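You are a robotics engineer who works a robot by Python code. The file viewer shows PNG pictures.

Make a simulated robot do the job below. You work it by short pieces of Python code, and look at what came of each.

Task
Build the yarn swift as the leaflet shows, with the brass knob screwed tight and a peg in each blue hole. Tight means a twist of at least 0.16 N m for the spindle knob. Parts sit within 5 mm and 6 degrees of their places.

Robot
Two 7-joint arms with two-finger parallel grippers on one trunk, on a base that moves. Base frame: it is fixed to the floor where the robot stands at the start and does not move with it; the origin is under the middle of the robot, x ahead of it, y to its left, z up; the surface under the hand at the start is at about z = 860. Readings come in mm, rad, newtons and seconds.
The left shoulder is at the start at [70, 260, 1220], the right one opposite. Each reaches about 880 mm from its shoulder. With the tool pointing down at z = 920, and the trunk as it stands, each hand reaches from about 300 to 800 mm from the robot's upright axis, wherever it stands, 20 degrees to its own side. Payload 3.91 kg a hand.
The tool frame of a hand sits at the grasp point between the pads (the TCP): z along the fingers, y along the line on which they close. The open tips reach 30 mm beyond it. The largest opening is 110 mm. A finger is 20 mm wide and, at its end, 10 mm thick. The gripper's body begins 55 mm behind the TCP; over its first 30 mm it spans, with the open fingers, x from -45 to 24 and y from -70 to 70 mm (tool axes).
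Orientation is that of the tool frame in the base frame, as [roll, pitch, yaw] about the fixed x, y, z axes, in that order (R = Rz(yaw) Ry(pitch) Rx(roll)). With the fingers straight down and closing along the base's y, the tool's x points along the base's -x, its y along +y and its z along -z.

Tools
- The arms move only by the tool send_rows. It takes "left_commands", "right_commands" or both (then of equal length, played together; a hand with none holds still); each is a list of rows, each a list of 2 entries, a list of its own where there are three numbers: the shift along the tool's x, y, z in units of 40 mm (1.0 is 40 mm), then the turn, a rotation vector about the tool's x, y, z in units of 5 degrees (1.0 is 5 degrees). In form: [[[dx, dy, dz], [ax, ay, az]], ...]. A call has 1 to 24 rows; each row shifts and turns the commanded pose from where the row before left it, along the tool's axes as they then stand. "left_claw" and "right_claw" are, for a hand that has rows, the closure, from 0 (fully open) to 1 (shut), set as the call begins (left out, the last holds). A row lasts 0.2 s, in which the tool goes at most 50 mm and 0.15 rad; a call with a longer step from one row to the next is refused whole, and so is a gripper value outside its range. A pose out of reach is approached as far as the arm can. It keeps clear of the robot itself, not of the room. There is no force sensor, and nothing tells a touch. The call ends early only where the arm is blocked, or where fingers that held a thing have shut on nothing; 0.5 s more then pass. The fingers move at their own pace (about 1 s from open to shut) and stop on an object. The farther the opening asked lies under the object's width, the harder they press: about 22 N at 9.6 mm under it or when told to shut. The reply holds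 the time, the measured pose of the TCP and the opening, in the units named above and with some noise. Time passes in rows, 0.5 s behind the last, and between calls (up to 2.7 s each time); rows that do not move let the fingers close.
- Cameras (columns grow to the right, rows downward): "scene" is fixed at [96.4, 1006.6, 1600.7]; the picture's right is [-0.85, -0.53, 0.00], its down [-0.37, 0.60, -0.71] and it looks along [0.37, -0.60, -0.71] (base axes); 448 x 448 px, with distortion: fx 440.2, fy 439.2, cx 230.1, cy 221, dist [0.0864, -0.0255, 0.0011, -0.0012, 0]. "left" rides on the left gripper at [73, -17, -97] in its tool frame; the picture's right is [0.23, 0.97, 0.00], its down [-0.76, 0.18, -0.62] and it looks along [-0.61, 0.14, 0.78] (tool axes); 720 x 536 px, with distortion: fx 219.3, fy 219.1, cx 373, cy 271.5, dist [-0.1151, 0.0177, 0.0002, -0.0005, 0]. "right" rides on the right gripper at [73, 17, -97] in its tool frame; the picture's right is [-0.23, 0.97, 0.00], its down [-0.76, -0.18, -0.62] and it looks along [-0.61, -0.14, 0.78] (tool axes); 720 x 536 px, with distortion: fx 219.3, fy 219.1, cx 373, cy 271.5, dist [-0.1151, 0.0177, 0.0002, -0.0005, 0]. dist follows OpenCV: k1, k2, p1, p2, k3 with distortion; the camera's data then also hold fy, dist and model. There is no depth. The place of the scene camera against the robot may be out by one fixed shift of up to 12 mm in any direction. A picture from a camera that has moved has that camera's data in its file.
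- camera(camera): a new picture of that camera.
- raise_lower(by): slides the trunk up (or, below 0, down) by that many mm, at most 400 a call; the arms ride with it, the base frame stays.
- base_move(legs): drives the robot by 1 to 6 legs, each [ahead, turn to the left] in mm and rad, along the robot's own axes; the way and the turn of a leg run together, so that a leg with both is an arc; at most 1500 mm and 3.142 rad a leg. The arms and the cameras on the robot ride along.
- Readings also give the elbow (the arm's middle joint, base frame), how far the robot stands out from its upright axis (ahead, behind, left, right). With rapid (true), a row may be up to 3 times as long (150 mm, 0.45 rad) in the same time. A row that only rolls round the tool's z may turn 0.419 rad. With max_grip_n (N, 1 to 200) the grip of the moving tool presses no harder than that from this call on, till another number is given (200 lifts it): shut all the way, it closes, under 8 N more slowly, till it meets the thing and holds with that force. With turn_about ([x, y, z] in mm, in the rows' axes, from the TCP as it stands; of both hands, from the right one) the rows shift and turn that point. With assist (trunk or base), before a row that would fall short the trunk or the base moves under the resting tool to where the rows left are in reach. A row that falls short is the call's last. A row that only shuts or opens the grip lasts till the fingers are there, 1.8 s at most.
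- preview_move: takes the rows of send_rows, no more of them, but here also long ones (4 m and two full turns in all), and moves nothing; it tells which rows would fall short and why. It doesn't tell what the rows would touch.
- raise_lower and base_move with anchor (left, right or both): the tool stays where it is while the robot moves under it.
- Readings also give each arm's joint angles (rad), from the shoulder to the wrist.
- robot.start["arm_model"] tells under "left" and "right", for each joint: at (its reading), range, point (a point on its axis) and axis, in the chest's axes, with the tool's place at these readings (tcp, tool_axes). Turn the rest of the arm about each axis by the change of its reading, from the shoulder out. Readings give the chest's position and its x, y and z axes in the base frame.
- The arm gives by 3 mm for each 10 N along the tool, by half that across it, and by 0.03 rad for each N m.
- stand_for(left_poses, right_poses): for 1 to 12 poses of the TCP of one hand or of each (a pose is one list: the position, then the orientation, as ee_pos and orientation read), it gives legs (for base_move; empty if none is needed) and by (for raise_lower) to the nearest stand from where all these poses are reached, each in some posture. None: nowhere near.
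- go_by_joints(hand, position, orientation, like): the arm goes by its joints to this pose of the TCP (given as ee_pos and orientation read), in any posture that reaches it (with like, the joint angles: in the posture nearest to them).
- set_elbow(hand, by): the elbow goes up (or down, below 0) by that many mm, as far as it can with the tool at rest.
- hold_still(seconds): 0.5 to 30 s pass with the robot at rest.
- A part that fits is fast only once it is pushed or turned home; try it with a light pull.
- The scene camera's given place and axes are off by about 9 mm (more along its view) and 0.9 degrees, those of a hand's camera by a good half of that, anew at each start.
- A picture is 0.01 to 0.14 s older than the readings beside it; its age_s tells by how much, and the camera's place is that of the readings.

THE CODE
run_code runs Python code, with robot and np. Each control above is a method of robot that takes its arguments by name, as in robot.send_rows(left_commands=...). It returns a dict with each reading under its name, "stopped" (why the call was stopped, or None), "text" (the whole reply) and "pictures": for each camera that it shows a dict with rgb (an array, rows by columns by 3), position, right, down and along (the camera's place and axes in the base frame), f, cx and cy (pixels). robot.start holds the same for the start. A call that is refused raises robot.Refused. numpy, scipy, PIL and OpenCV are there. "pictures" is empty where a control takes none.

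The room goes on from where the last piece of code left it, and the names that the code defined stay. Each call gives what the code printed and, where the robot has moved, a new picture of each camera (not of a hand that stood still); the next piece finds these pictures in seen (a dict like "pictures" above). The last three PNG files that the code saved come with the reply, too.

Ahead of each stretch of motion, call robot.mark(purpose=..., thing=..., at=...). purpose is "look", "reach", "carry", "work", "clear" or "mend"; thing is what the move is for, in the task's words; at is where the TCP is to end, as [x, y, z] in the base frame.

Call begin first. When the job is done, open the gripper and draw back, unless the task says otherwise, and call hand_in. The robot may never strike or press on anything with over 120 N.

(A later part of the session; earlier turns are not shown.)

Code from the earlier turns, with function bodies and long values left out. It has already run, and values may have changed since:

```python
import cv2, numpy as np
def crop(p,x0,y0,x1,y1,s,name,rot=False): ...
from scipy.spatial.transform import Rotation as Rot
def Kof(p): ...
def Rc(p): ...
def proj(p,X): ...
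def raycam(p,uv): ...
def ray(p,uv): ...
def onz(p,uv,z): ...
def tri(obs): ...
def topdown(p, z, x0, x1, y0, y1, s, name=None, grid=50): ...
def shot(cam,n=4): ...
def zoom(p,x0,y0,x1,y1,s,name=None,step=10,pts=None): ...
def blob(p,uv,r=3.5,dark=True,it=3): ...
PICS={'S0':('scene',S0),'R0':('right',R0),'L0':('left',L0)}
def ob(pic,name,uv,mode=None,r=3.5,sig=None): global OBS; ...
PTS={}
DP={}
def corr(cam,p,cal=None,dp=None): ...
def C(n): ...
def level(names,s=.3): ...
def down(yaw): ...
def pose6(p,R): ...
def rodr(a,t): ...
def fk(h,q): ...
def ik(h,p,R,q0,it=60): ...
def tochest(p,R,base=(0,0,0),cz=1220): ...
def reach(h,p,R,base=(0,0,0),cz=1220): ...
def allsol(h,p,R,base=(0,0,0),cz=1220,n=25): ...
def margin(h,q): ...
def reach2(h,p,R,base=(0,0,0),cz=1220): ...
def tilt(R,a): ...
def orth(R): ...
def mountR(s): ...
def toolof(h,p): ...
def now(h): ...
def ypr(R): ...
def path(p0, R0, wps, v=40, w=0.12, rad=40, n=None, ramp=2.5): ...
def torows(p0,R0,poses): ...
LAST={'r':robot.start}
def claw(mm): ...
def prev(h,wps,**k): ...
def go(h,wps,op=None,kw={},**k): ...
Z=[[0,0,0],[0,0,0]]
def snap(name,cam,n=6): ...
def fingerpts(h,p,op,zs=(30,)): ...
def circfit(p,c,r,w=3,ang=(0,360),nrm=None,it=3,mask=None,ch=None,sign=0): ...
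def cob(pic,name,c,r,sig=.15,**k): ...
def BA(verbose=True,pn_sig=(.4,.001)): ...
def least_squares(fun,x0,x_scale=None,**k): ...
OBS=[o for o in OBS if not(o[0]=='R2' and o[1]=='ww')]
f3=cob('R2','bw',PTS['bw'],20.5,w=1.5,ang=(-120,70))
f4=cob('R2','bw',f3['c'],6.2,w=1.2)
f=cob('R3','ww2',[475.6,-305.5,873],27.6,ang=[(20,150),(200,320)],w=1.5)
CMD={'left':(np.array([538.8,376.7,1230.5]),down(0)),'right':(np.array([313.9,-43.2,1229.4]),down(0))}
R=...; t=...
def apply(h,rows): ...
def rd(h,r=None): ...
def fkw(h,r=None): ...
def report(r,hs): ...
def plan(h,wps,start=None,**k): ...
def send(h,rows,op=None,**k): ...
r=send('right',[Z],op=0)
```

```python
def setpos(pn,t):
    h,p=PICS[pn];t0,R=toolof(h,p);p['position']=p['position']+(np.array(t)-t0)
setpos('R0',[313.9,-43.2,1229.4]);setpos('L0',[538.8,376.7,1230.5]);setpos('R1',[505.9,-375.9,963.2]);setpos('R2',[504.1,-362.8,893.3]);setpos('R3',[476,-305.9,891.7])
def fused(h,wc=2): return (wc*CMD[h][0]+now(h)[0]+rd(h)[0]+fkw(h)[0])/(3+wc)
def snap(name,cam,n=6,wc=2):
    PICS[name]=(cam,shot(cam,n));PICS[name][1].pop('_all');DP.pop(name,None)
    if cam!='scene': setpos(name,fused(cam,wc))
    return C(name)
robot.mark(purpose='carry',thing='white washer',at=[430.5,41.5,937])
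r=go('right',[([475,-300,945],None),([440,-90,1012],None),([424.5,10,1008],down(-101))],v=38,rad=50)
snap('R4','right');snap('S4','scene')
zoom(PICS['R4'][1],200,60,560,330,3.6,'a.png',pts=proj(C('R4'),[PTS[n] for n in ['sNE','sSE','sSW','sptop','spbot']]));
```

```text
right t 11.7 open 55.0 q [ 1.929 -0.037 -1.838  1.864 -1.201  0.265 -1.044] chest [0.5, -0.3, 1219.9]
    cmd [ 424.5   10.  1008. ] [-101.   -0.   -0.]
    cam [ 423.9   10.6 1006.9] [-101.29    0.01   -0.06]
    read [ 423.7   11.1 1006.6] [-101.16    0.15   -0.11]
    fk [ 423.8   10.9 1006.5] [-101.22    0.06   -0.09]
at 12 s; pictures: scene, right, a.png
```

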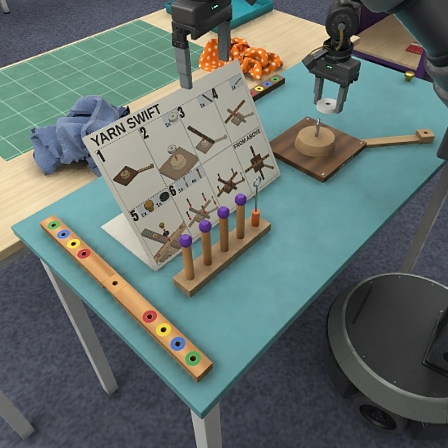

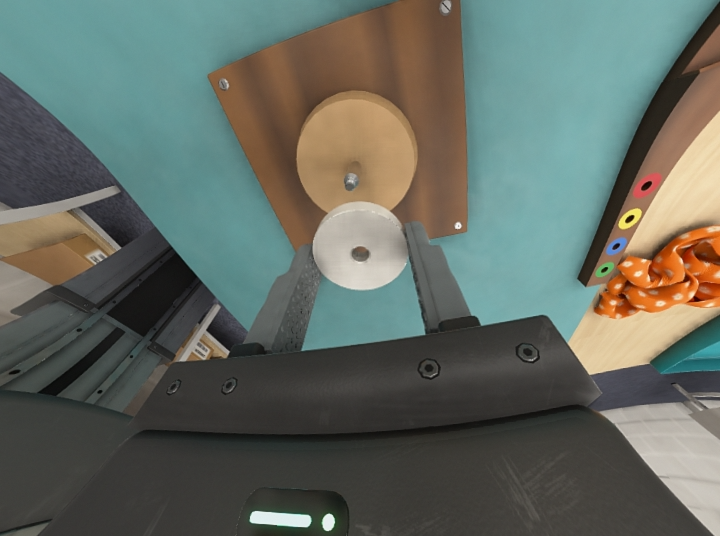

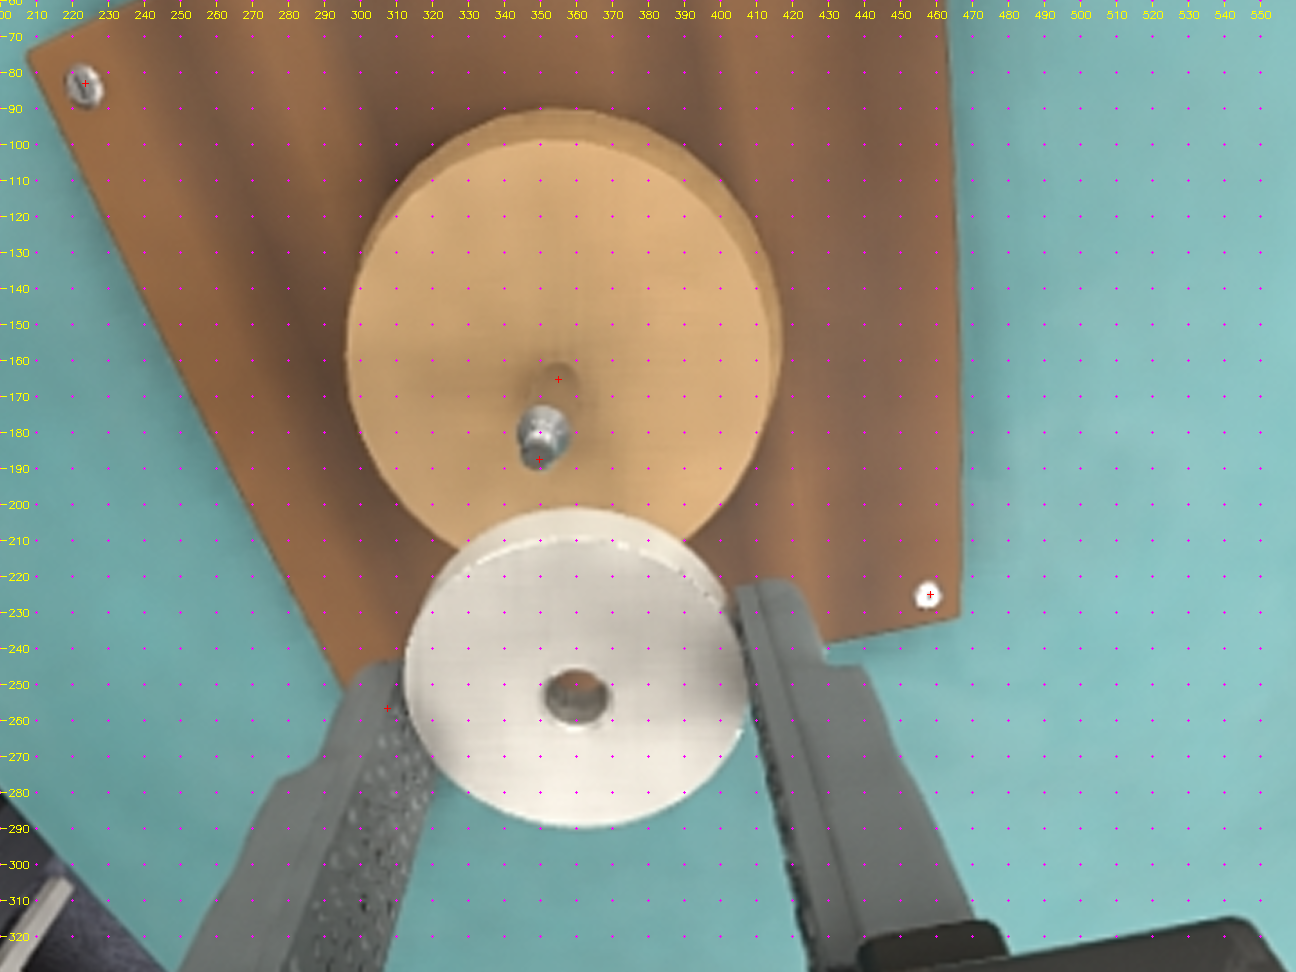

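```python
def fused(h,wc=.7): return (wc*CMD[h][0]+now(h)[0]+rd(h)[0]+1.5*fkw(h)[0])/(3.5+wc)
def snap(name,cam,n=6,wc=.7):
    PICS[name]=(cam,shot(cam,n));PICS[name][1].pop('_all');DP.pop(name,None)
    if cam!='scene': setpos(name,fused(cam,wc))
    return C(name)
setpos('R4',fused('right'))
def auto(pic,names,r=None,mode='d',rad=5):
    for n in names:
        p=C(pic);uv=proj(p,PTS[n])[0];rr=r or max(2.5,1.6*np.linalg.norm(proj(p,[PTS[n]+[rad,0,0],PTS[n]+[0,rad,0]])-uv,axis=1).max())
        ob(pic,n,uv,mode,rr)
auto('R4',['dG1','dB1','dY1','dR1']);auto('R4',['sNE'],mode='b',rad=4);ob('R4','sSW',(223.4,84.1));ob('R4','sNW',(445.7,6),sig=1.5);ob('R4','sptop',(349.5,186.7),sig=.3)
fa=cob('R4','hub',PTS['spbot'],47,ang=(-50,205),w=2)
fb=cob('R0','hub',PTS['spbot'],47,w=3.5)
fc=cob('L0','hub',PTS['spbot'],47,w=3,ang=(-100,100))
fd=cob('S0','hub',PTS['spbot'],47,w=5,sig=.25)
BA(['hub','sptop','spbot','ww2','bw','sNE','dG1','dR1','tc1'],(.7,.0012))
def TP(pn): # adjusted tool pose of a picture
    h,p=PICS[pn];return toolof(h,corr(h,p,np.zeros(6),DP.get(pn)))
t,R=TP('R4');print(t)
for z in [18,19,20]:
    f=circfit(C('R4'),t+R@[0.5,0,z],27.7,ang=[(30,130),(200,320)],w=1.5);print(R.T@(f['c']-t),f['r'],f['rms'])
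    f=circfit(C('R4'),t+R@[0.5,0,z],5.1,w=1.2);print(R.T@(f['c']-t),f['r'],f['rms'])
zoom(PICS['R4'][1],280,80,440,300,5,'a.png',pts=np.r_[fa['pts']]);
zoom(PICS['S4'][1],280,70,370,170,10,'b.png',pts=np.r_[fd['pts'][::2]]);
```

```text
R4 hub [429.96  41.38 904.6 ] r 48.09 rms 0.08 [354.9 167.1]
R0 hub [430.79  41.28 904.6 ] r 48.06 rms 0.17 [424.7 208. ]
L0 hub [429.25  40.17 904.6 ] r 48.31 rms 0.11 [173.5  39.5]
S0 hub [431.49  39.75 904.6 ] r 48.09 rms 0.27 [315.9 135.6]
scene [ 8.45 -0.63 14.64] [-0.81 -0.44  0.08] sd [1.75 1.67 2.69] [0.07 0.09 0.11]
left [ 2.    2.2  -4.05] [-0.06 -0.45 -0.22] sd [0.35 0.86 1.27] [0.14 0.09 0.09]
right [ 7.74 -3.7   9.76] [ 0.14 -0.11  0.12] sd [0.28 0.82 1.17] [0.1  0.09 0.08]
rms 0.55 FING [28.68  9.47  0.48] tool res [ 0.1 -0.3  0.5 -0.4 -0.5  0.2  0.   0.3 -0.2  0.  -0.4  0.   0.4  0.1  0.2  0.5 -0.6  0.3  1.3 -0.3 -1.  -0.6 -0.5 -0.1 -0.6  0.3  0.4 -0.4  0.6  0.2  0.1
 -0.4]
dp {'R0': [0.1, -0.1, -0.1], 'L0': [-0.1, 0.3, -0.0], 'R1': [0.2, -0.2, -0.1], 'R2': [-0.3, -0.3, 0.1], 'R3': [0.2, 0.4, 0.0], 'R4': [0.0, 0.2, -0.1]}
  out S0 dB1 [0.1 0.9]
bw [ 596.9 -380.8  868.5] [0.9 1.3 2.3]
dG1 [ 690.2 -213.6  880.9] [0.9 1.1 1.4]
dR1 [712.8 -95.6 880.9] [0.9 0.9 1.4]
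hub [430.2  41.5 905.7] [0.5 0.5 1.4]
sNE [501.  -62.4 878.7] [0.6 0.8 1.5]
spbot [430.4  42.3 904.7] [0.7 0.9 1.7]
sptop [430.1  41.2 958.2] [0.5 0.6 1.5]
tc1 [287.3 784.1 858.4] [1.4 1.6 1.5]
ww2 [ 475.8 -305.3  873.4] [0.6 0.6 1.6]
[ 423.88108703   10.64199708 1007.04294032]
[ 0.93305353  0.01574854 17.99957873] 27.55448484574726 0.11533662317605575
[ 1.52467063  0.37070276 17.99895602] 5.213931277254407 0.08314904920801824
[ 0.15102326 -0.23993242 19.00037164] 27.688872220252712 0.12156102626122234
[ 0.8902149   0.14741992 18.99960155] 5.263605048069169 0.0839134482754349
[-0.49889504 -0.46009761 20.00103169] 27.945785093885924 0.12929727126975266
[ 0.25571761 -0.07590345 20.00024712] 5.313272232885914 0.08467497437765736
at 12 s; pictures: a.png, b.png
```

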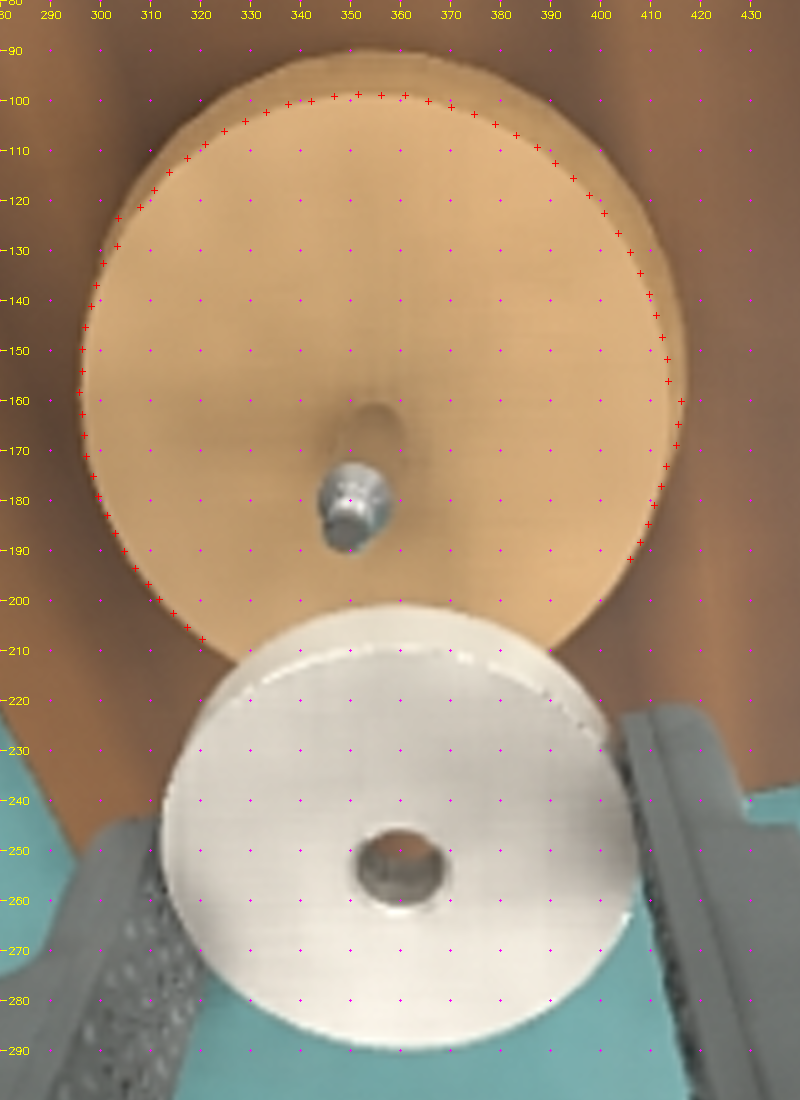

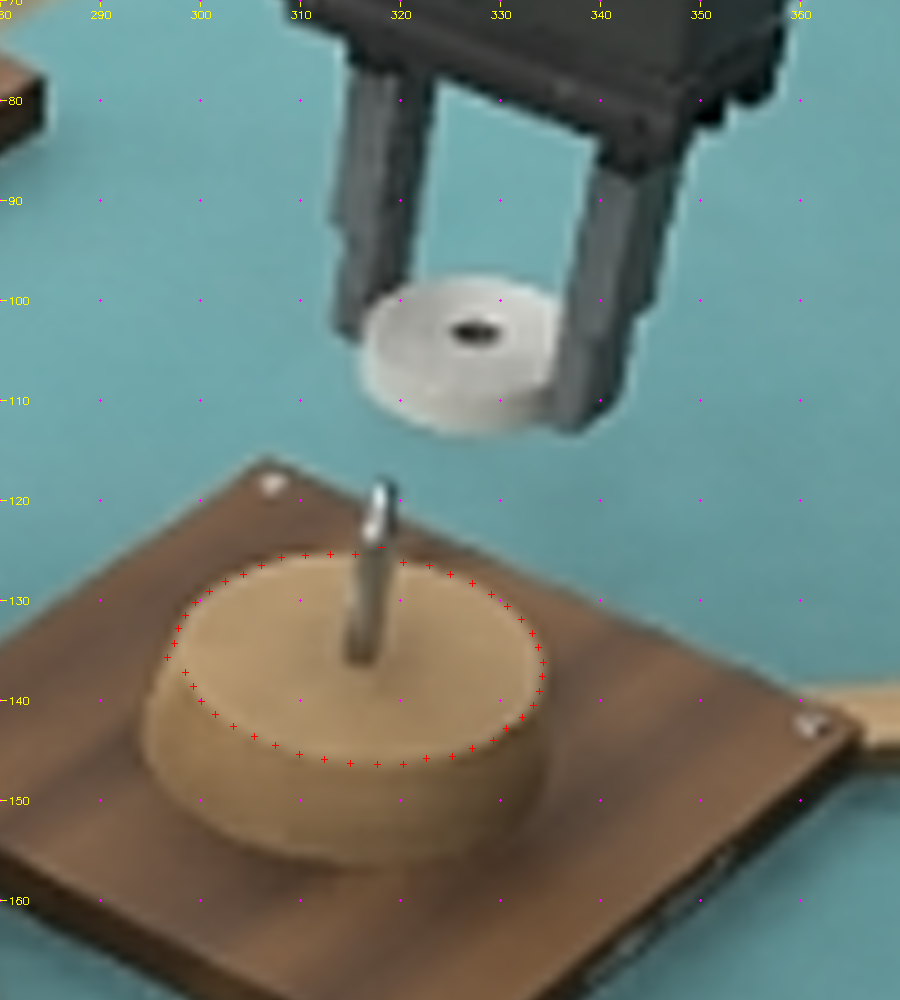

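```python
r=go('right',[([430.9,40.4,1003],down(-100.8)),([430.9,40.4,974],down(-100.8))],v=12,rad=6)
snap('R5','right')
zoom(PICS['R5'][1],280,120,450,310,5,'a.png',pts=proj(C('R5'),[PTS['sptop']]));
```

```text
right t 13.6 open 55.0 q [ 1.873 -0.127 -1.895  1.745 -1.161  0.236 -1.084] chest [0.0, 0.8, 1220.7]
    cmd [430.9  40.4 974. ] [-100.8   -0.    -0. ]
    cam [430.2  42.  974.7] [-100.71    0.15    0.06]
    read [430.2  41.8 974.3] [-100.7     0.09    0.  ]
    fk [430.5  42.  974.5] [-100.66    0.11    0.03]
at 14 s; pictures: scene, right, a.png
```

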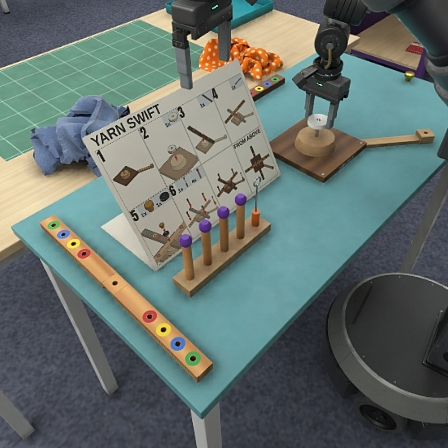

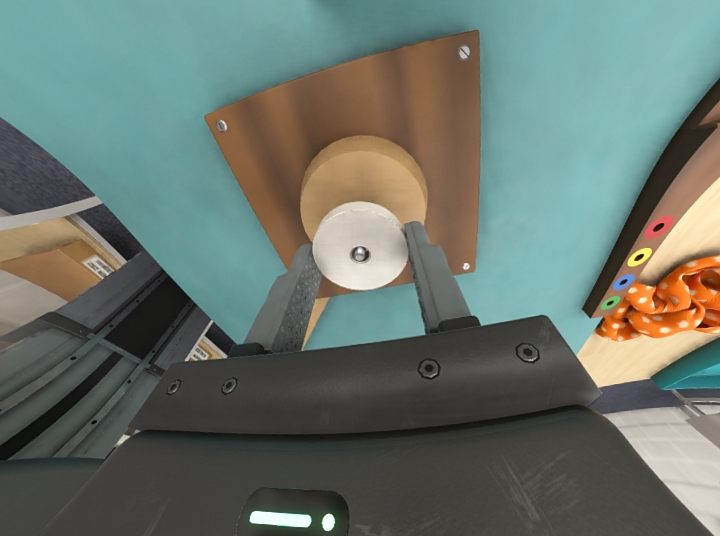

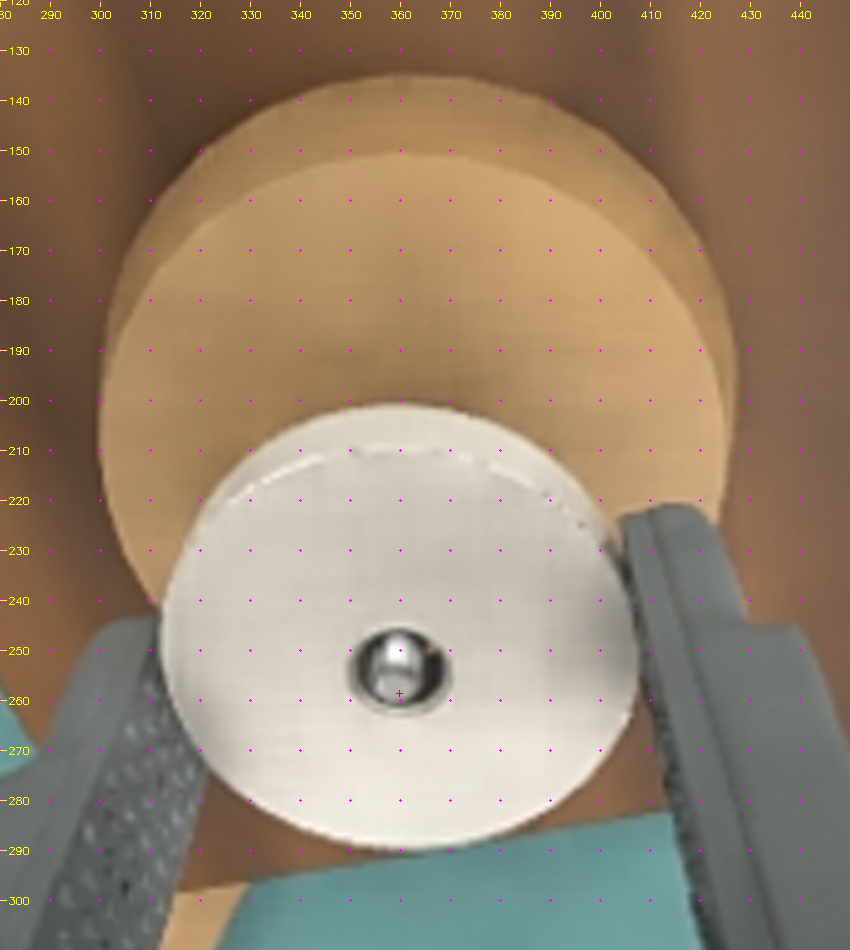

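```python
r=go('right',[([430.8,40.3,937.5],down(-100.8))],v=10)
snap('R6','right');snap('S6','scene')
zoom(PICS['R6'][1],280,140,450,340,5,'a.png',pts=proj(C('R6'),[PTS['sptop']]));
zoom(PICS['S6'][1],280,70,370,170,10,'b.png');
```

```text
right t 15.1 open 55.0 q [ 1.801 -0.141 -1.943  1.721 -1.134  0.171 -1.1  ] chest [0.3, 0.9, 1220.6]
    cmd [430.8  40.3 937.5] [-100.8   -0.    -0. ]
    cam [430.4  42.3 937.8] [-100.71    0.2    -0.01]
    read [429.8  42.1 936.3] [-100.7     0.15    0.  ]
    fk [430.5  42.1 937.2] [-100.62    0.3     0.08]
at 15 s; pictures: scene, right, a.png, b.png
```

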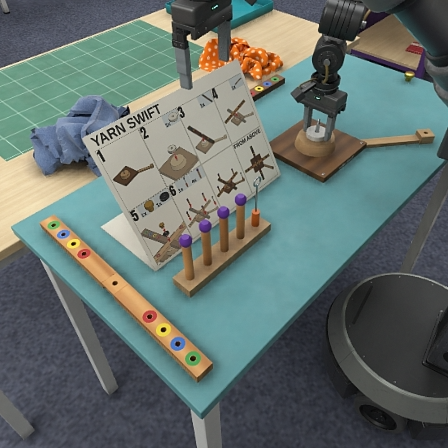

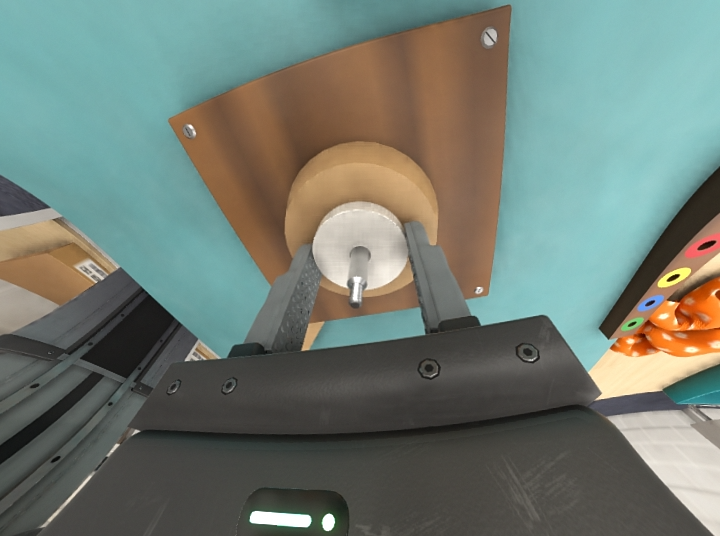

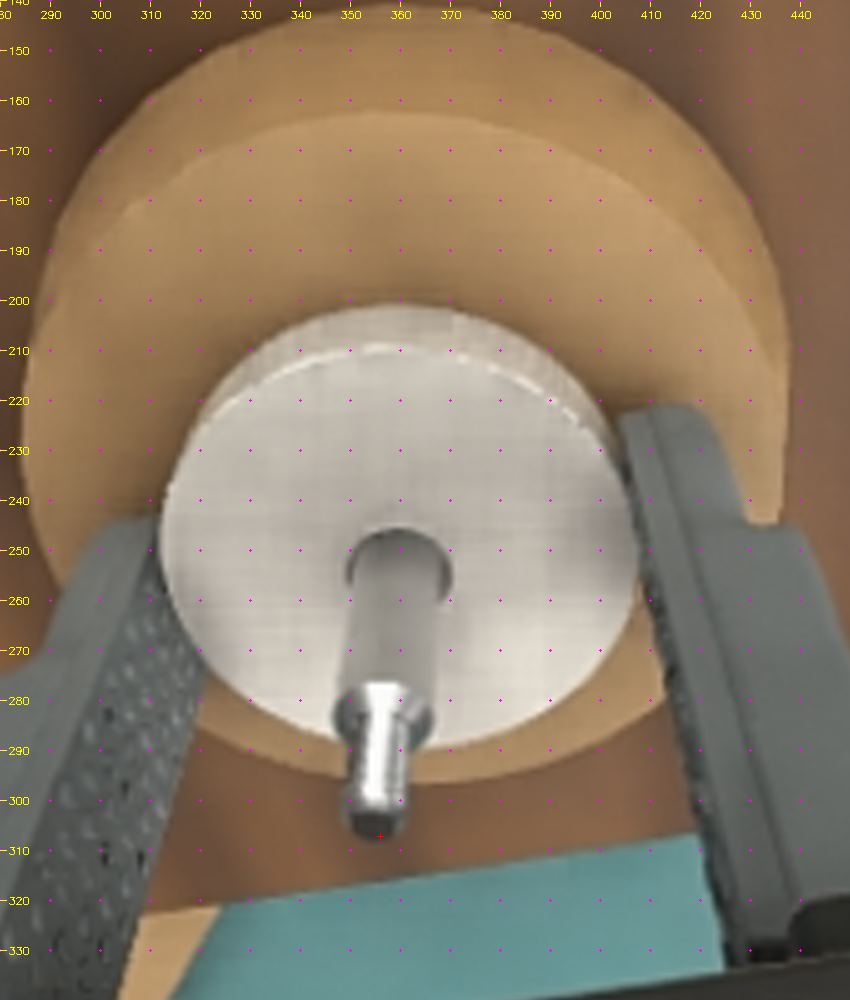

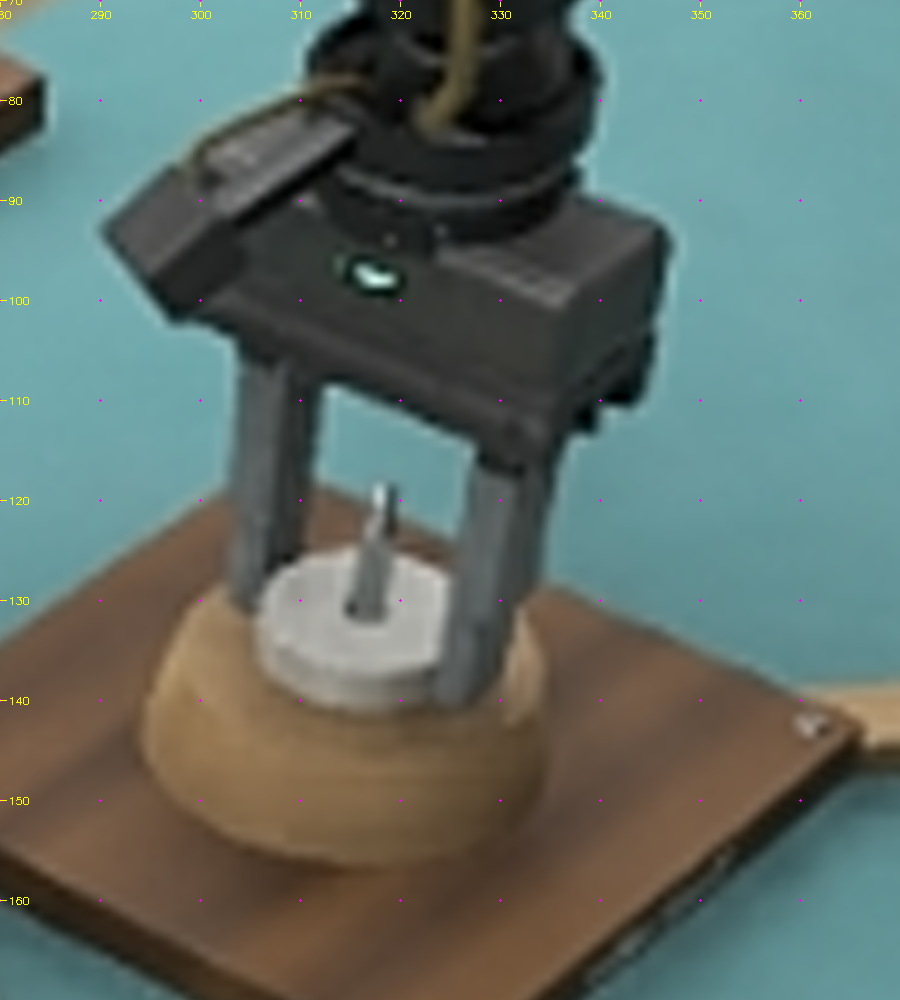

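```python
robot.mark(purpose='clear',thing='white washer',at=[500,5,1010])
r=send('right',[Z],op=70)
r=go('right',[([430.8,40.3,1000],down(-100.8)),([500,5,1010],down(-100.8))],v=30,rad=25)
snap('R7','right');snap('S7','scene')
for pn in ['R5','R6']:
    auto(pn,['dG1','dB1','dY1','dR1']);auto(pn,['sNE'],mode='b',rad=4)
ob('R5','sptop',(359.2,256.9),sig=.3);ob('R6','sptop',(354.7,304.4),sig=.4)
cob('R5','hub',PTS['hub'],48,ang=(-10,170),w=1.5,sig=.3);cob('R6','hub',PTS['hub'],48,ang=[(10,150),(235,290)],w=1.5)
for pn in ['R4','R5','R6']:
    for n,c in [('sSW',PTS['sSW']),('sNW',PTS['sNW'])]:
        if (pn,n)!=('R4','sNW'): cob(pn,n,c,4,w=1.8,sig=.4)
BA(['hub','sptop','spbot','ww2','bw','sNE','sNW','sSW','sSE','dG1','dR1','tc1'],(.7,.0012))
t,R=TP('R6');p=C('S6')
for uv in [(290,93),(298,102),(296,87)]:
    d=ray(p,uv);o=p['position'];X=np.array([R.T@(o+d*s-t) for s in np.arange(900,1200,1.)]);print([X[np.argmin(abs(X[:,1]-y))].round() for y in (0,20,40)])
print(onz(C('R0'),[o[2] for o in OBS if o[1]=='dC'][0],870),onz(C('R0'),[o[2] for o in OBS if o[1]=='dR2'][0],881))
```

```text
right t 15.9 open 70.0 q [ 1.799 -0.141 -1.946  1.719 -1.134  0.169 -1.101] chest [-0.7, 0.1, 1221.8]
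    cmd [430.8  40.3 937.5] [-100.8   -0.    -0. ]
    cam [429.8  40.9 937.2] [-100.63    0.2    -0.  ]
    read [430.3  40.8 937.1] [-100.7     0.15    0.  ]
    fk [430.2  40.5 936.9] [-100.73    0.25    0.01]
right t 17.9 open 70.0 q [ 1.93  -0.044 -1.934  1.578 -1.187  0.361 -1.33 ] chest [-0.6, 0.0, 1221.8]
    cmd [ 500.    5. 1010.] [-100.8    0.    -0. ]
    cam [ 499.4    5.1 1009.9] [-100.64    0.43    0.05]
    read [ 499.2    5.9 1010.7] [-100.59    0.38    0.06]
    fk [ 499.3    5.4 1011. ] [-100.66    0.3     0.03]
moved R6 dY1 [674.06771872 278.26634483] [672.9 277.3]
moved R6 dR1 [708.53388952 245.77945354] [724.8 245. ]
R5 hub [430.03  42.44 905.66] r 47.75 rms 0.06 [362.5 218. ]
R6 hub [430.21  42.8  905.66] r 47.45 rms 0.08 [360.3 242.7]
R4 sSW [360.18 145.55 878.7 ] r 4.01 rms 0.11 [223.5  83.7]
R5 sSW [360.25 145.99 878.7 ] r 4.01 rms 0.11 [221.4 125.5]
R5 sNW [534.12 112.86 878.68] r 3.33 rms 0.06 [464.1  51.9]
R6 sSW [360.69 145.9  878.7 ] r 4.05 rms 0.12 [188.9 130.9]
R6 sNW [534.05 112.62 878.68] r 3.30 rms 0.05 [489.9  36.9]
scene [ 8.52 -0.02 13.37] [-0.8  -0.46  0.11] sd [1.72 1.64 2.53] [0.07 0.09 0.1 ]
left [ 2.01  2.19 -4.34] [-0.1  -0.45 -0.21] sd [0.35 0.86 1.25] [0.13 0.09 0.09]
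right [ 7.76 -3.63  9.44] [ 0.12 -0.11  0.12] sd [0.26 0.82 1.14] [0.09 0.08 0.08]
rms 4.68 FING [28.54  9.48  0.55] tool res [ 0.1 -0.3  0.5 -0.4 -0.6  0.1 -0.   0.3 -0.3  0.  -0.4 -0.   0.3  0.1  0.1  0.6 -0.6  0.3  1.2 -0.3 -1.1 -0.7 -0.4 -0.2 -0.5  0.2  0.5 -0.5  0.6  0.1  0.1
 -0.5]
dp {'R0': [0.2, -0.4, -0.1], 'L0': [0.2, 0.2, -0.0], 'R1': [0.2, -0.2, -0.1], 'R2': [-0.3, -0.3, 0.2], 'R3': [0.1, 0.3, 0.0], 'R4': [-0.2, -0.1, 0.1], 'R5': [0.2, 0.5, -0.1], 'R6': [0.4, 0.5, -0.2]}
  out S0 dB1 [0.1 1. ]
  out R6 dR1 [-17.7  -0.1]
bw [ 597.  -380.9  868.5] [0.9 1.3 2.3]
dG1 [ 690.4 -213.6  880.6] [0.8 1.  1.4]
dR1 [712.9 -95.4 880.8] [0.8 0.8 1.4]
hub [430.1  41.8 905.3] [0.4 0.4 1.3]
sNE [501.1 -62.3 878.3] [0.5 0.7 1.4]
sNW [534.8 112.4 878.3] [0.5 0.5 1.4]
sSE [326.8 -29.  878.3] [0.7 0.9 1.4]
sSW [360.  145.9 878.3] [0.5 0.5 1.4]
spbot [430.3  42.5 904.4] [0.6 0.9 1.7]
sptop [430.   41.4 957.7] [0.4 0.5 1.4]
tc1 [287.2 785.2 858.1] [1.3 1.5 1.4]
ww2 [ 475.7 -305.2  873.3] [0.6 0.6 1.6]
[array([ 139.,   -0., -151.]), array([ 109.,   20., -131.]), array([  81.,   40., -111.])]
[array([ 103.,    0., -113.]), array([ 73.,  20., -91.]), array([ 42.,  40., -70.])]
[array([ 118.,    0., -156.]), array([  88.,   20., -137.]), array([  59.,   40., -117.])]
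[733.55383816  12.4942103  870.        ] [753.46453261 120.49406439 881.        ]
at 18 s; pictures: scene, right
```

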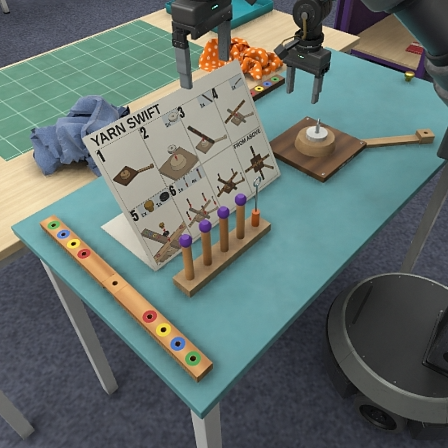

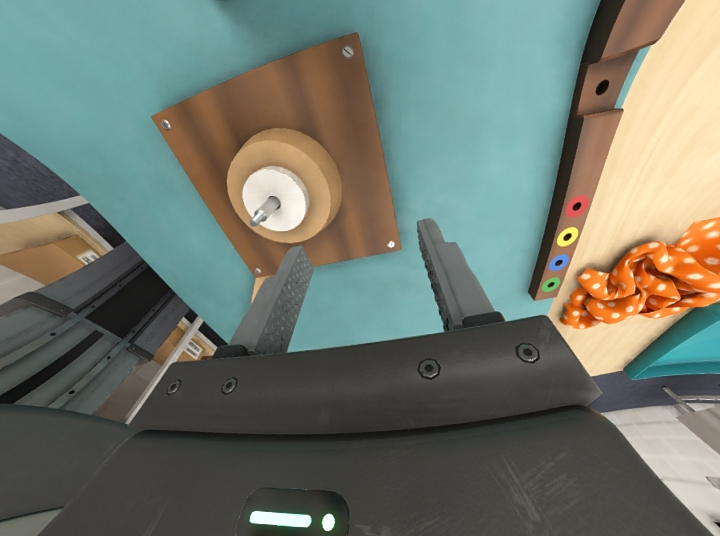

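```python
OBS=[o for o in OBS if not(o[0]=='R6' and o[1]=='dR1') and not(o[0]=='S0' and o[1]=='dB1') and o[1]!='spbot']
auto('R7',['dG1','dB1','dY1','dR1']);auto('R7',['sNE'],mode='b',rad=4);ob('R7','dC',(602,87),'d',11)
cob('R7','hub',PTS['hub'],48,ang=[(-100,150)],w=1.5)
for n in ['sSW','sNW']: cob('R7',n,PTS[n],4,w=1.8,sig=.4)
BA(['hub','dC','dG1','dR1'],(.7,.0012))
d=PTS['dC']-PTS['dG1'];print(np.degrees(np.arctan2(d[1],d[0])));d=PTS['sNW']-PTS['sSW'];print(np.degrees(np.arctan2(d[1],d[0])))
for z in [893,1010]: print(reach2('right',[733,12,z],down(-101),(0,0,.38)))
robot.mark(purpose='reach',thing='dark arm',at=[733,12,893])
r=robot.base_move(legs=[[0,0.38]],anchor='right');print(r['text']);report(r,['right','left'])
```

```text
moved R7 dR1 [578.01945805 206.25455767] [576.6 205.9]
moved R7 sNE [392.28836571 243.97438775] [390.7 244.1]
R7 hub [428.46  42.31 905.32] r 48.06 rms 0.07 [278.  197.4]
R7 sSW [358.89 146.51 878.32] r 3.52 rms 0.14 [166.2 124. ]
R7 sNW [533.06 113.28 878.28] r 3.46 rms 0.15 [347.2  51.4]
scene [ 8.95  0.34 13.2 ] [-0.78 -0.48  0.11] sd [1.72 1.66 2.53] [0.07 0.09 0.1 ]
left [ 1.96  2.23 -4.28] [-0.07 -0.43 -0.19] sd [0.35 0.86 1.25] [0.13 0.09 0.09]
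right [ 7.74 -3.61  9.49] [ 0.14 -0.1   0.13] sd [0.25 0.81 1.13] [0.08 0.08 0.07]
rms 0.46 FING [28.58  9.47  0.54] tool res [ 0.1 -0.3  0.5 -0.4 -0.7  0.1 -0.   0.3 -0.3  0.  -0.4  0.   0.3  0.1  0.1  0.6 -0.6  0.3  1.2 -0.3 -1.1 -0.7 -0.5 -0.2 -0.6  0.3  0.4 -0.5  0.5  0.2  0.1
 -0.4]
dp {'L0': [0.2, 0.2, -0.0], 'R1': [0.2, -0.2, -0.1], 'R2': [-0.3, -0.3, 0.1], 'R3': [0.1, 0.4, 0.0], 'R4': [-0.4, -0.2, 0.2], 'R5': [-0.1, 0.4, -0.1], 'R6': [0.1, 0.6, -0.3], 'R7': [1.1, -0.0, -0.1]}
dC [733.7  12.6 869.9] [1.8 0.8 2.4]
dG1 [ 689.9 -213.1  880.7] [0.8 1.  1.4]
dR1 [712.5 -95.1 880.7] [0.7 0.7 1.4]
hub [429.9  42.  905.5] [0.3 0.4 1.3]
79.02309578033099
-10.823400578616234
(array([ 1.71598708,  0.140265  , -2.55563   ,  0.88542323, -0.80840454,  0.67585065, -1.62138404]), 0)
(array([ 1.93172072,  0.1458324 , -2.55563   ,  0.9646069 , -0.92967109,  0.79663072, -1.66356001]), 0)
time_s: 21.8
left_ee_pos: [360.3, 549.8, 1231.7]
left_orientation: [-3.139, -0.004, -2.76]
left_opening: 109.8
left_joint angles: [2.473, 0.525, -2.388, 1.415, -1.468, 0.777, 2.178]
left_elbow: [115.7, 510.8, 1473.1]
right_ee_pos: [499.5, 5.6, 1008.3]
right_orientation: [3.141, -0.001, 1.385]
right_opening: 70.0
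right_joint angles: [1.963, 0.449, -1.957, 2.049, -1.225, 0.215, -1.007]
right_elbow: [518.1, -219.5, 1345.0]
trunk travel left (down, up): [-731.0, 209.0]
robot x, y, heading: [-0.5, 0.1, 0.382]
stands out: [593.0, 284.0, 516.0, 470.0]
chest position: [-0.8, 0.0, 1221.3]
chest axes: [[0.9286, 0.3712, -0.0001], [-0.3712, 0.9286, -0.0001], [0.0, 0.0002, 1.0]]
right t 21.8 open 70.0 q [ 1.963  0.449 -1.957  2.049 -1.225  0.215 -1.007] chest [-0.8, 0.0, 1221.3]
    cmd [ 500.    5. 1010.] [-100.8    0.    -0. ]
    cam [ 498.     6.2 1008.8] [-100.57   -0.13    0.1 ]
    read [ 499.5    5.6 1008.3] [-100.65   -0.03    0.06]
    fk [ 498.6    5.3 1009.8] [-100.59   -0.15    0.09]
left t 21.8 open 109.8 q [ 2.473  0.525 -2.388  1.415 -1.468  0.777  2.178] chest [-0.8, 0.0, 1221.3]
    cmd [ 538.8  376.7 1230.5] [-0.  0.  0.]
    cam [ 362.7  549.7 1229.3] [21.89  0.14  0.19]
    read [ 360.3  549.8 1231.7] [21.86  0.15  0.23]
    fk [ 360.2  549.5 1231.5] [21.89  0.06  0.19]
at 22 s; pictures: scene, left
```

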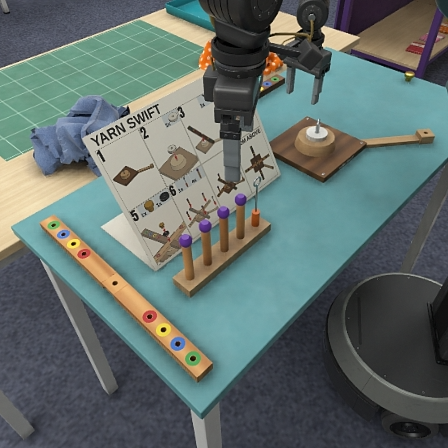

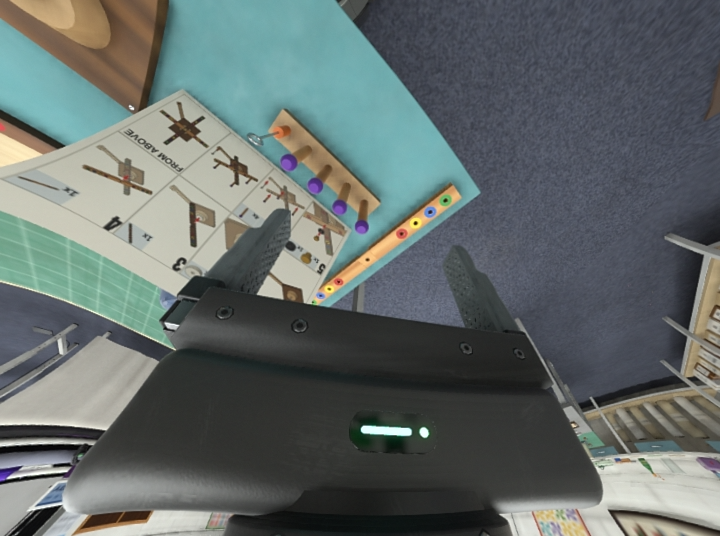

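```python
def resync(h,R=None):
    Rm=Rot.from_matrix([now(h)[1],rd(h)[1],orth(fkw(h)[1])]).mean().as_matrix()
    CMD[h]=(fused(h,0),Rm if R is None else R)
resync('left',down(21.88));snap('L1','left')
CMD['right']=(np.array([499.5,5.2,1009.5]),down(-100.75))
rows=prev('right',[([620,0,995],None),([733.7,12.6,945],down(-101.1))],v=35)
r=send('right',rows,op=62)
snap('R8','right')
```

```text
10 rows: every row is in reach
right t 24.2 open 62.0 q [ 1.735  0.166 -2.299  0.789 -1.145  0.599 -1.881] chest [-0.5, 0.1, 1221.3]
    cmd [733.7  12.6 945. ] [-101.1    0.     0. ]
    cam [732.3  14.6 946.9] [-100.63   -0.1    -0.06]
    read [734.4  15.2 946.5] [-100.65    0.03    0.06]
    fk [733.3  14.9 947.4] [-100.62    0.02    0.22]
at 24 s; pictures: scene, right
```

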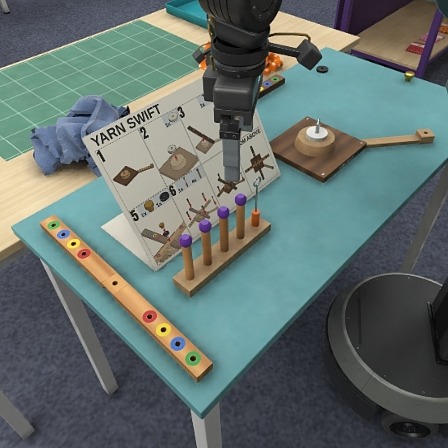

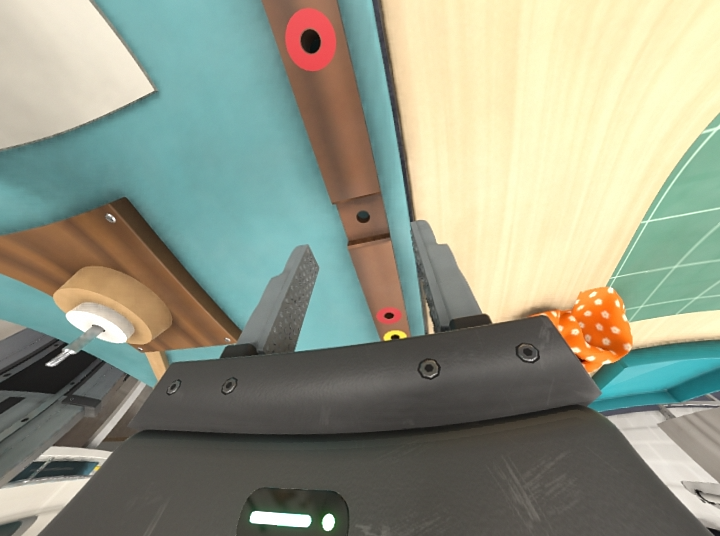

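```python
f1=cob('R8','dC',onz(C('R8'),(362.7,216.5),870),5.3,w=2)
f2=cob('R8','dR2',onz(C('R8'),(310.5,41),880.7),13.5,w=2)
f3=cob('R8','dR1',PTS['dR1'],13.5,w=3,sig=.25)
cob('R8','sNW',PTS['sNW'],4,w=2.5,sig=.6)
auto('L1',['lG1','lB1','lY1','lR1','lC']);ob('L1','tc1',(480.5,193.5),sig=1)
for n in ['lR2','lY2','lB2']:
    PTS[n]=onz(C('S0'),[o[2] for o in OBS if o[1]==n][0],PTS['lC'][2]);auto('L1',[n])
BA(['hub','dC','dG1','dR1','dR2','lC','lG1','lB1','lB2','lR1','lR2'],(.7,.0012))
t,R=TP('R8');print(t,R.T@(PTS['dC']-t));d=PTS['dR2']-PTS['dR1'];print(np.degrees(np.arctan2(d[1],d[0])))
topdown(C('R8'),880.7,690,780,-50,140,6,'a.png',grid=10);
zoom(PICS['R8'][1],30,250,190,380,7,'b.png',pts=proj(C('R8'),[[430,41.8,z] for z in range(920,961,10)]));
```

```text
R8 dC [732.14  12.97 870.  ] r 5.33 rms 0.04 [362.7 216.5]
R8 dR2 [752.94 121.   880.7 ] r 13.43 rms 0.02 [310.2  41.1]
R8 dR1 [711.04 -95.62 880.72] r 13.59 rms 0.08 [388.4 315.5]
R8 sNW [533.89 112.92 878.6 ] r 4.42 rms 0.29 [109.9 217.8]
scene [ 9.37  0.45 14.  ] [-0.77 -0.5   0.13] sd [1.43 1.57 2.03] [0.07 0.08 0.09]
left [ 1.88  2.1  -4.01] [-0.06 -0.41 -0.21] sd [0.34 0.83 1.2 ] [0.11 0.09 0.08]
right [ 7.68 -3.73  9.71] [ 0.15 -0.07  0.12] sd [0.24 0.79 1.1 ] [0.08 0.07 0.07]
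rms 0.45 FING [28.78  9.47  0.51] tool res [ 0.1 -0.3  0.5 -0.4 -0.7  0.2 -0.1  0.3 -0.3  0.  -0.4 -0.   0.3  0.1  0.2  0.6 -0.6  0.3  1.2 -0.3 -1.1 -0.6 -0.6 -0.2 -0.7  0.3  0.2 -0.5  0.5  0.2  0.1
 -0.4]
dp {'R2': [-0.3, -0.3, 0.1], 'R3': [0.1, 0.4, 0.0], 'R4': [-0.5, -0.2, 0.1], 'R5': [-0.2, 0.5, -0.1], 'R6': [-0.0, 0.7, -0.3], 'R7': [0.9, -0.1, -0.1], 'L1': [0.0, -0.0, 0.2], 'R8': [0.4, -0.0, 0.1]}
dC [732.8  13.1 870.5] [0.5 0.5 1.3]
dG1 [ 689.6 -212.6  880.9] [0.6 0.8 1.3]
dR1 [711.9 -94.6 881. ] [0.5 0.6 1.3]
dR2 [753.3 120.7 880.9] [0.6 0.6 1.3]
hub [429.8  42.  905.5] [0.3 0.4 1.3]
lB1 [385.3 714.9 881. ] [0.8 0.9 1.3]
lB2 [755.2 635.  880.9] [1.2 1.  1.3]
lC [570.3 674.8 880.8] [0.8 0.9 1.3]
lG1 [346.3 723.3 881.1] [0.9 0.9 1.3]
lR1 [463.4 698.  880.8] [0.8 0.9 1.3]
lR2 [677.4 651.6 880.9] [1.1 0.9 1.3]
[733.80259252  14.33013917 946.56403832] [-1.37280224 -0.92548314 76.07040011]
79.11863667619916
at 24 s; pictures: a.png, b.png
```

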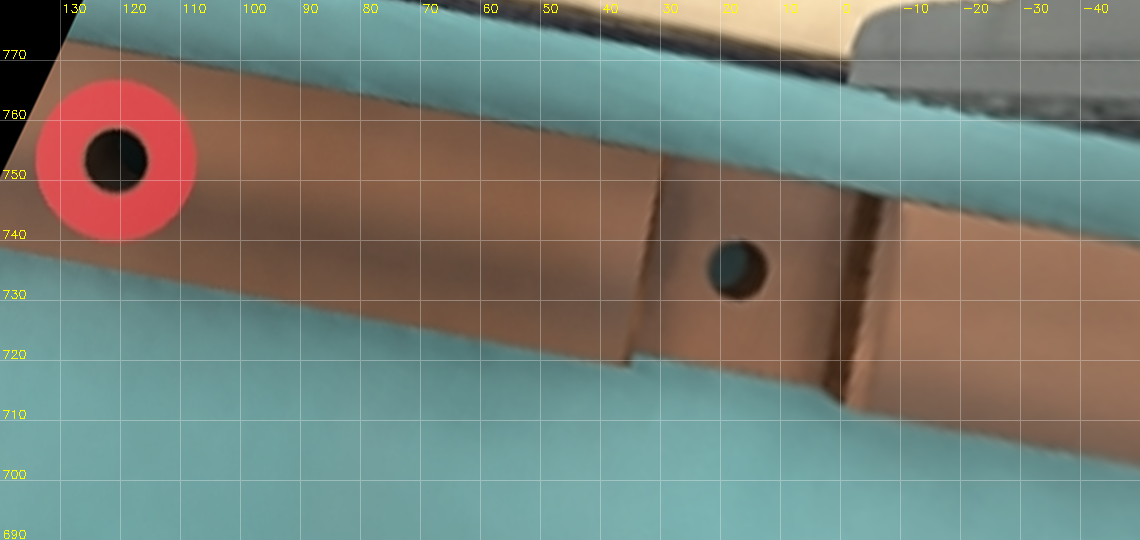

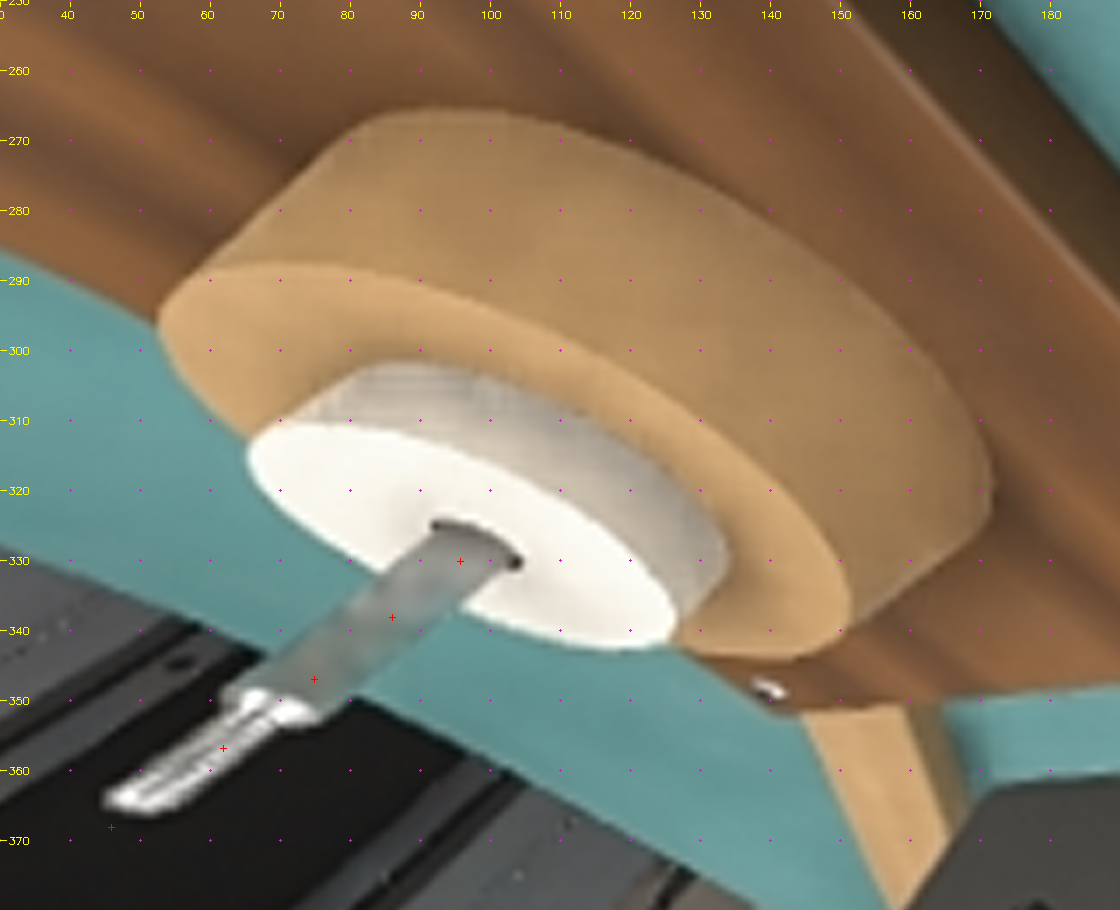

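```python
r=go('right',[([732.6,11.3,890],down(-101.35))],v=18)
snap('R9','right')
f1=cob('R9','dC',PTS['dC'],5.3,w=1.5)
t,R=TP('R9');e=R.T@(f1['c']-t);print(t,e)
if abs(e[0])<2.5 and abs(e[1])<2.5 and f1['rms']<.2:
    r=send('right',[Z],op=0)
```

```text
right t 25.6 open 62.0 q [ 1.616  0.159 -2.251  0.709 -1.126  0.527 -1.913] chest [-0.7, -0.1, 1221.4]
    cmd [732.6  11.3 890. ] [-101.35    0.      0.  ]
    cam [731.8  12.3 890.5] [-101.13   -0.04    0.06]
    read [732.3  12.8 891.5] [-101.22   -0.09    0.17]
    fk [731.4  12.1 891.3] [-101.05    0.07    0.08]
R9 dC [732.3   13.67 870.49] r 5.31 rms 0.04 [359.6 251.6]
[731.91490946  12.20365551 890.94856149] [ 1.4935724   0.07639899 20.4571903 ]
right t 26.8 open 35.8 q [ 1.614  0.155 -2.257  0.702 -1.124  0.532 -1.915] chest [-0.8, -0.1, 1221.4]
    cmd [732.6  11.3 890. ] [-101.35    0.      0.  ]
    cam [732.3  12.5 890.4] [-101.11   -0.01    0.08]
    read [732.8  13.  891.4] [-101.22   -0.09    0.17]
    fk [731.7  12.1 890.5] [-100.99    0.03   -0.  ]
at 27 s; pictures: scene, right
```

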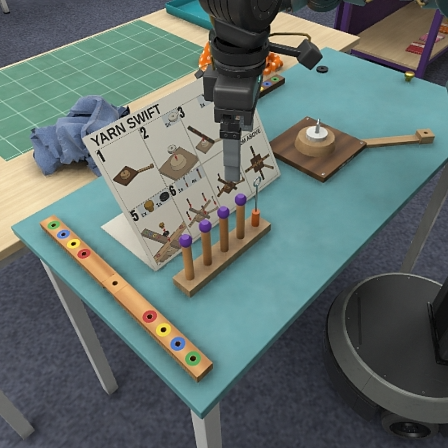

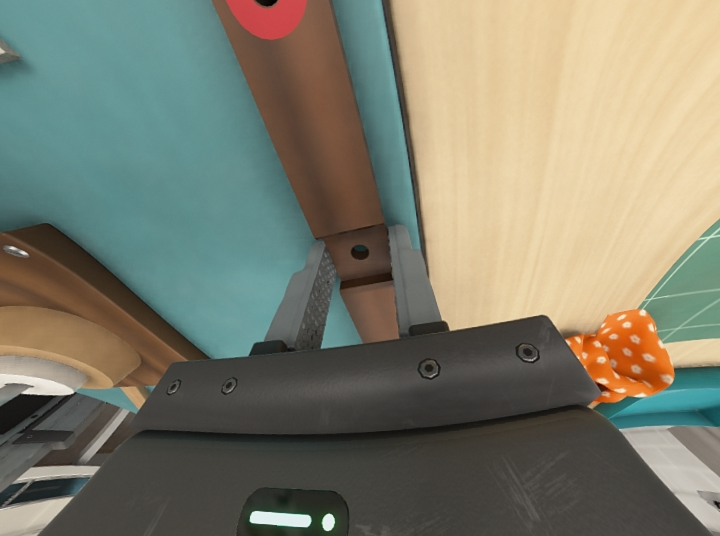

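```python
snap('R9b','right')
robot.mark(purpose='carry',thing='dark arm',at=[430,42,951])
r=go('right',[([732,11,915],down(-101.35)),([700,5,1000],down(-115))],v=22,w=.07,rad=25)
snap('R10','right')
prev('right',[([560,10,1015],down(-160)),([429,41,1000],down(-191.1))],v=30,w=.09);
```

```text
right t 29.1 open 35.8 q [ 1.845  0.302 -2.101  1.084 -1.29   0.433 -1.559] chest [0.5, 0.7, 1221.1]
    cmd [ 700.    5. 1000.] [-115.    0.    0.]
    cam [ 700.7    4.9 1000. ] [-114.7    -0.22    0.18]
    read [ 700.     5.9 1000.7] [-114.74   -0.15    0.17]
    fk [ 700.1    6.2 1001.2] [-114.53   -0.23    0.2 ]
18 rows: every row is in reach
at 29 s; pictures: scene, right
```

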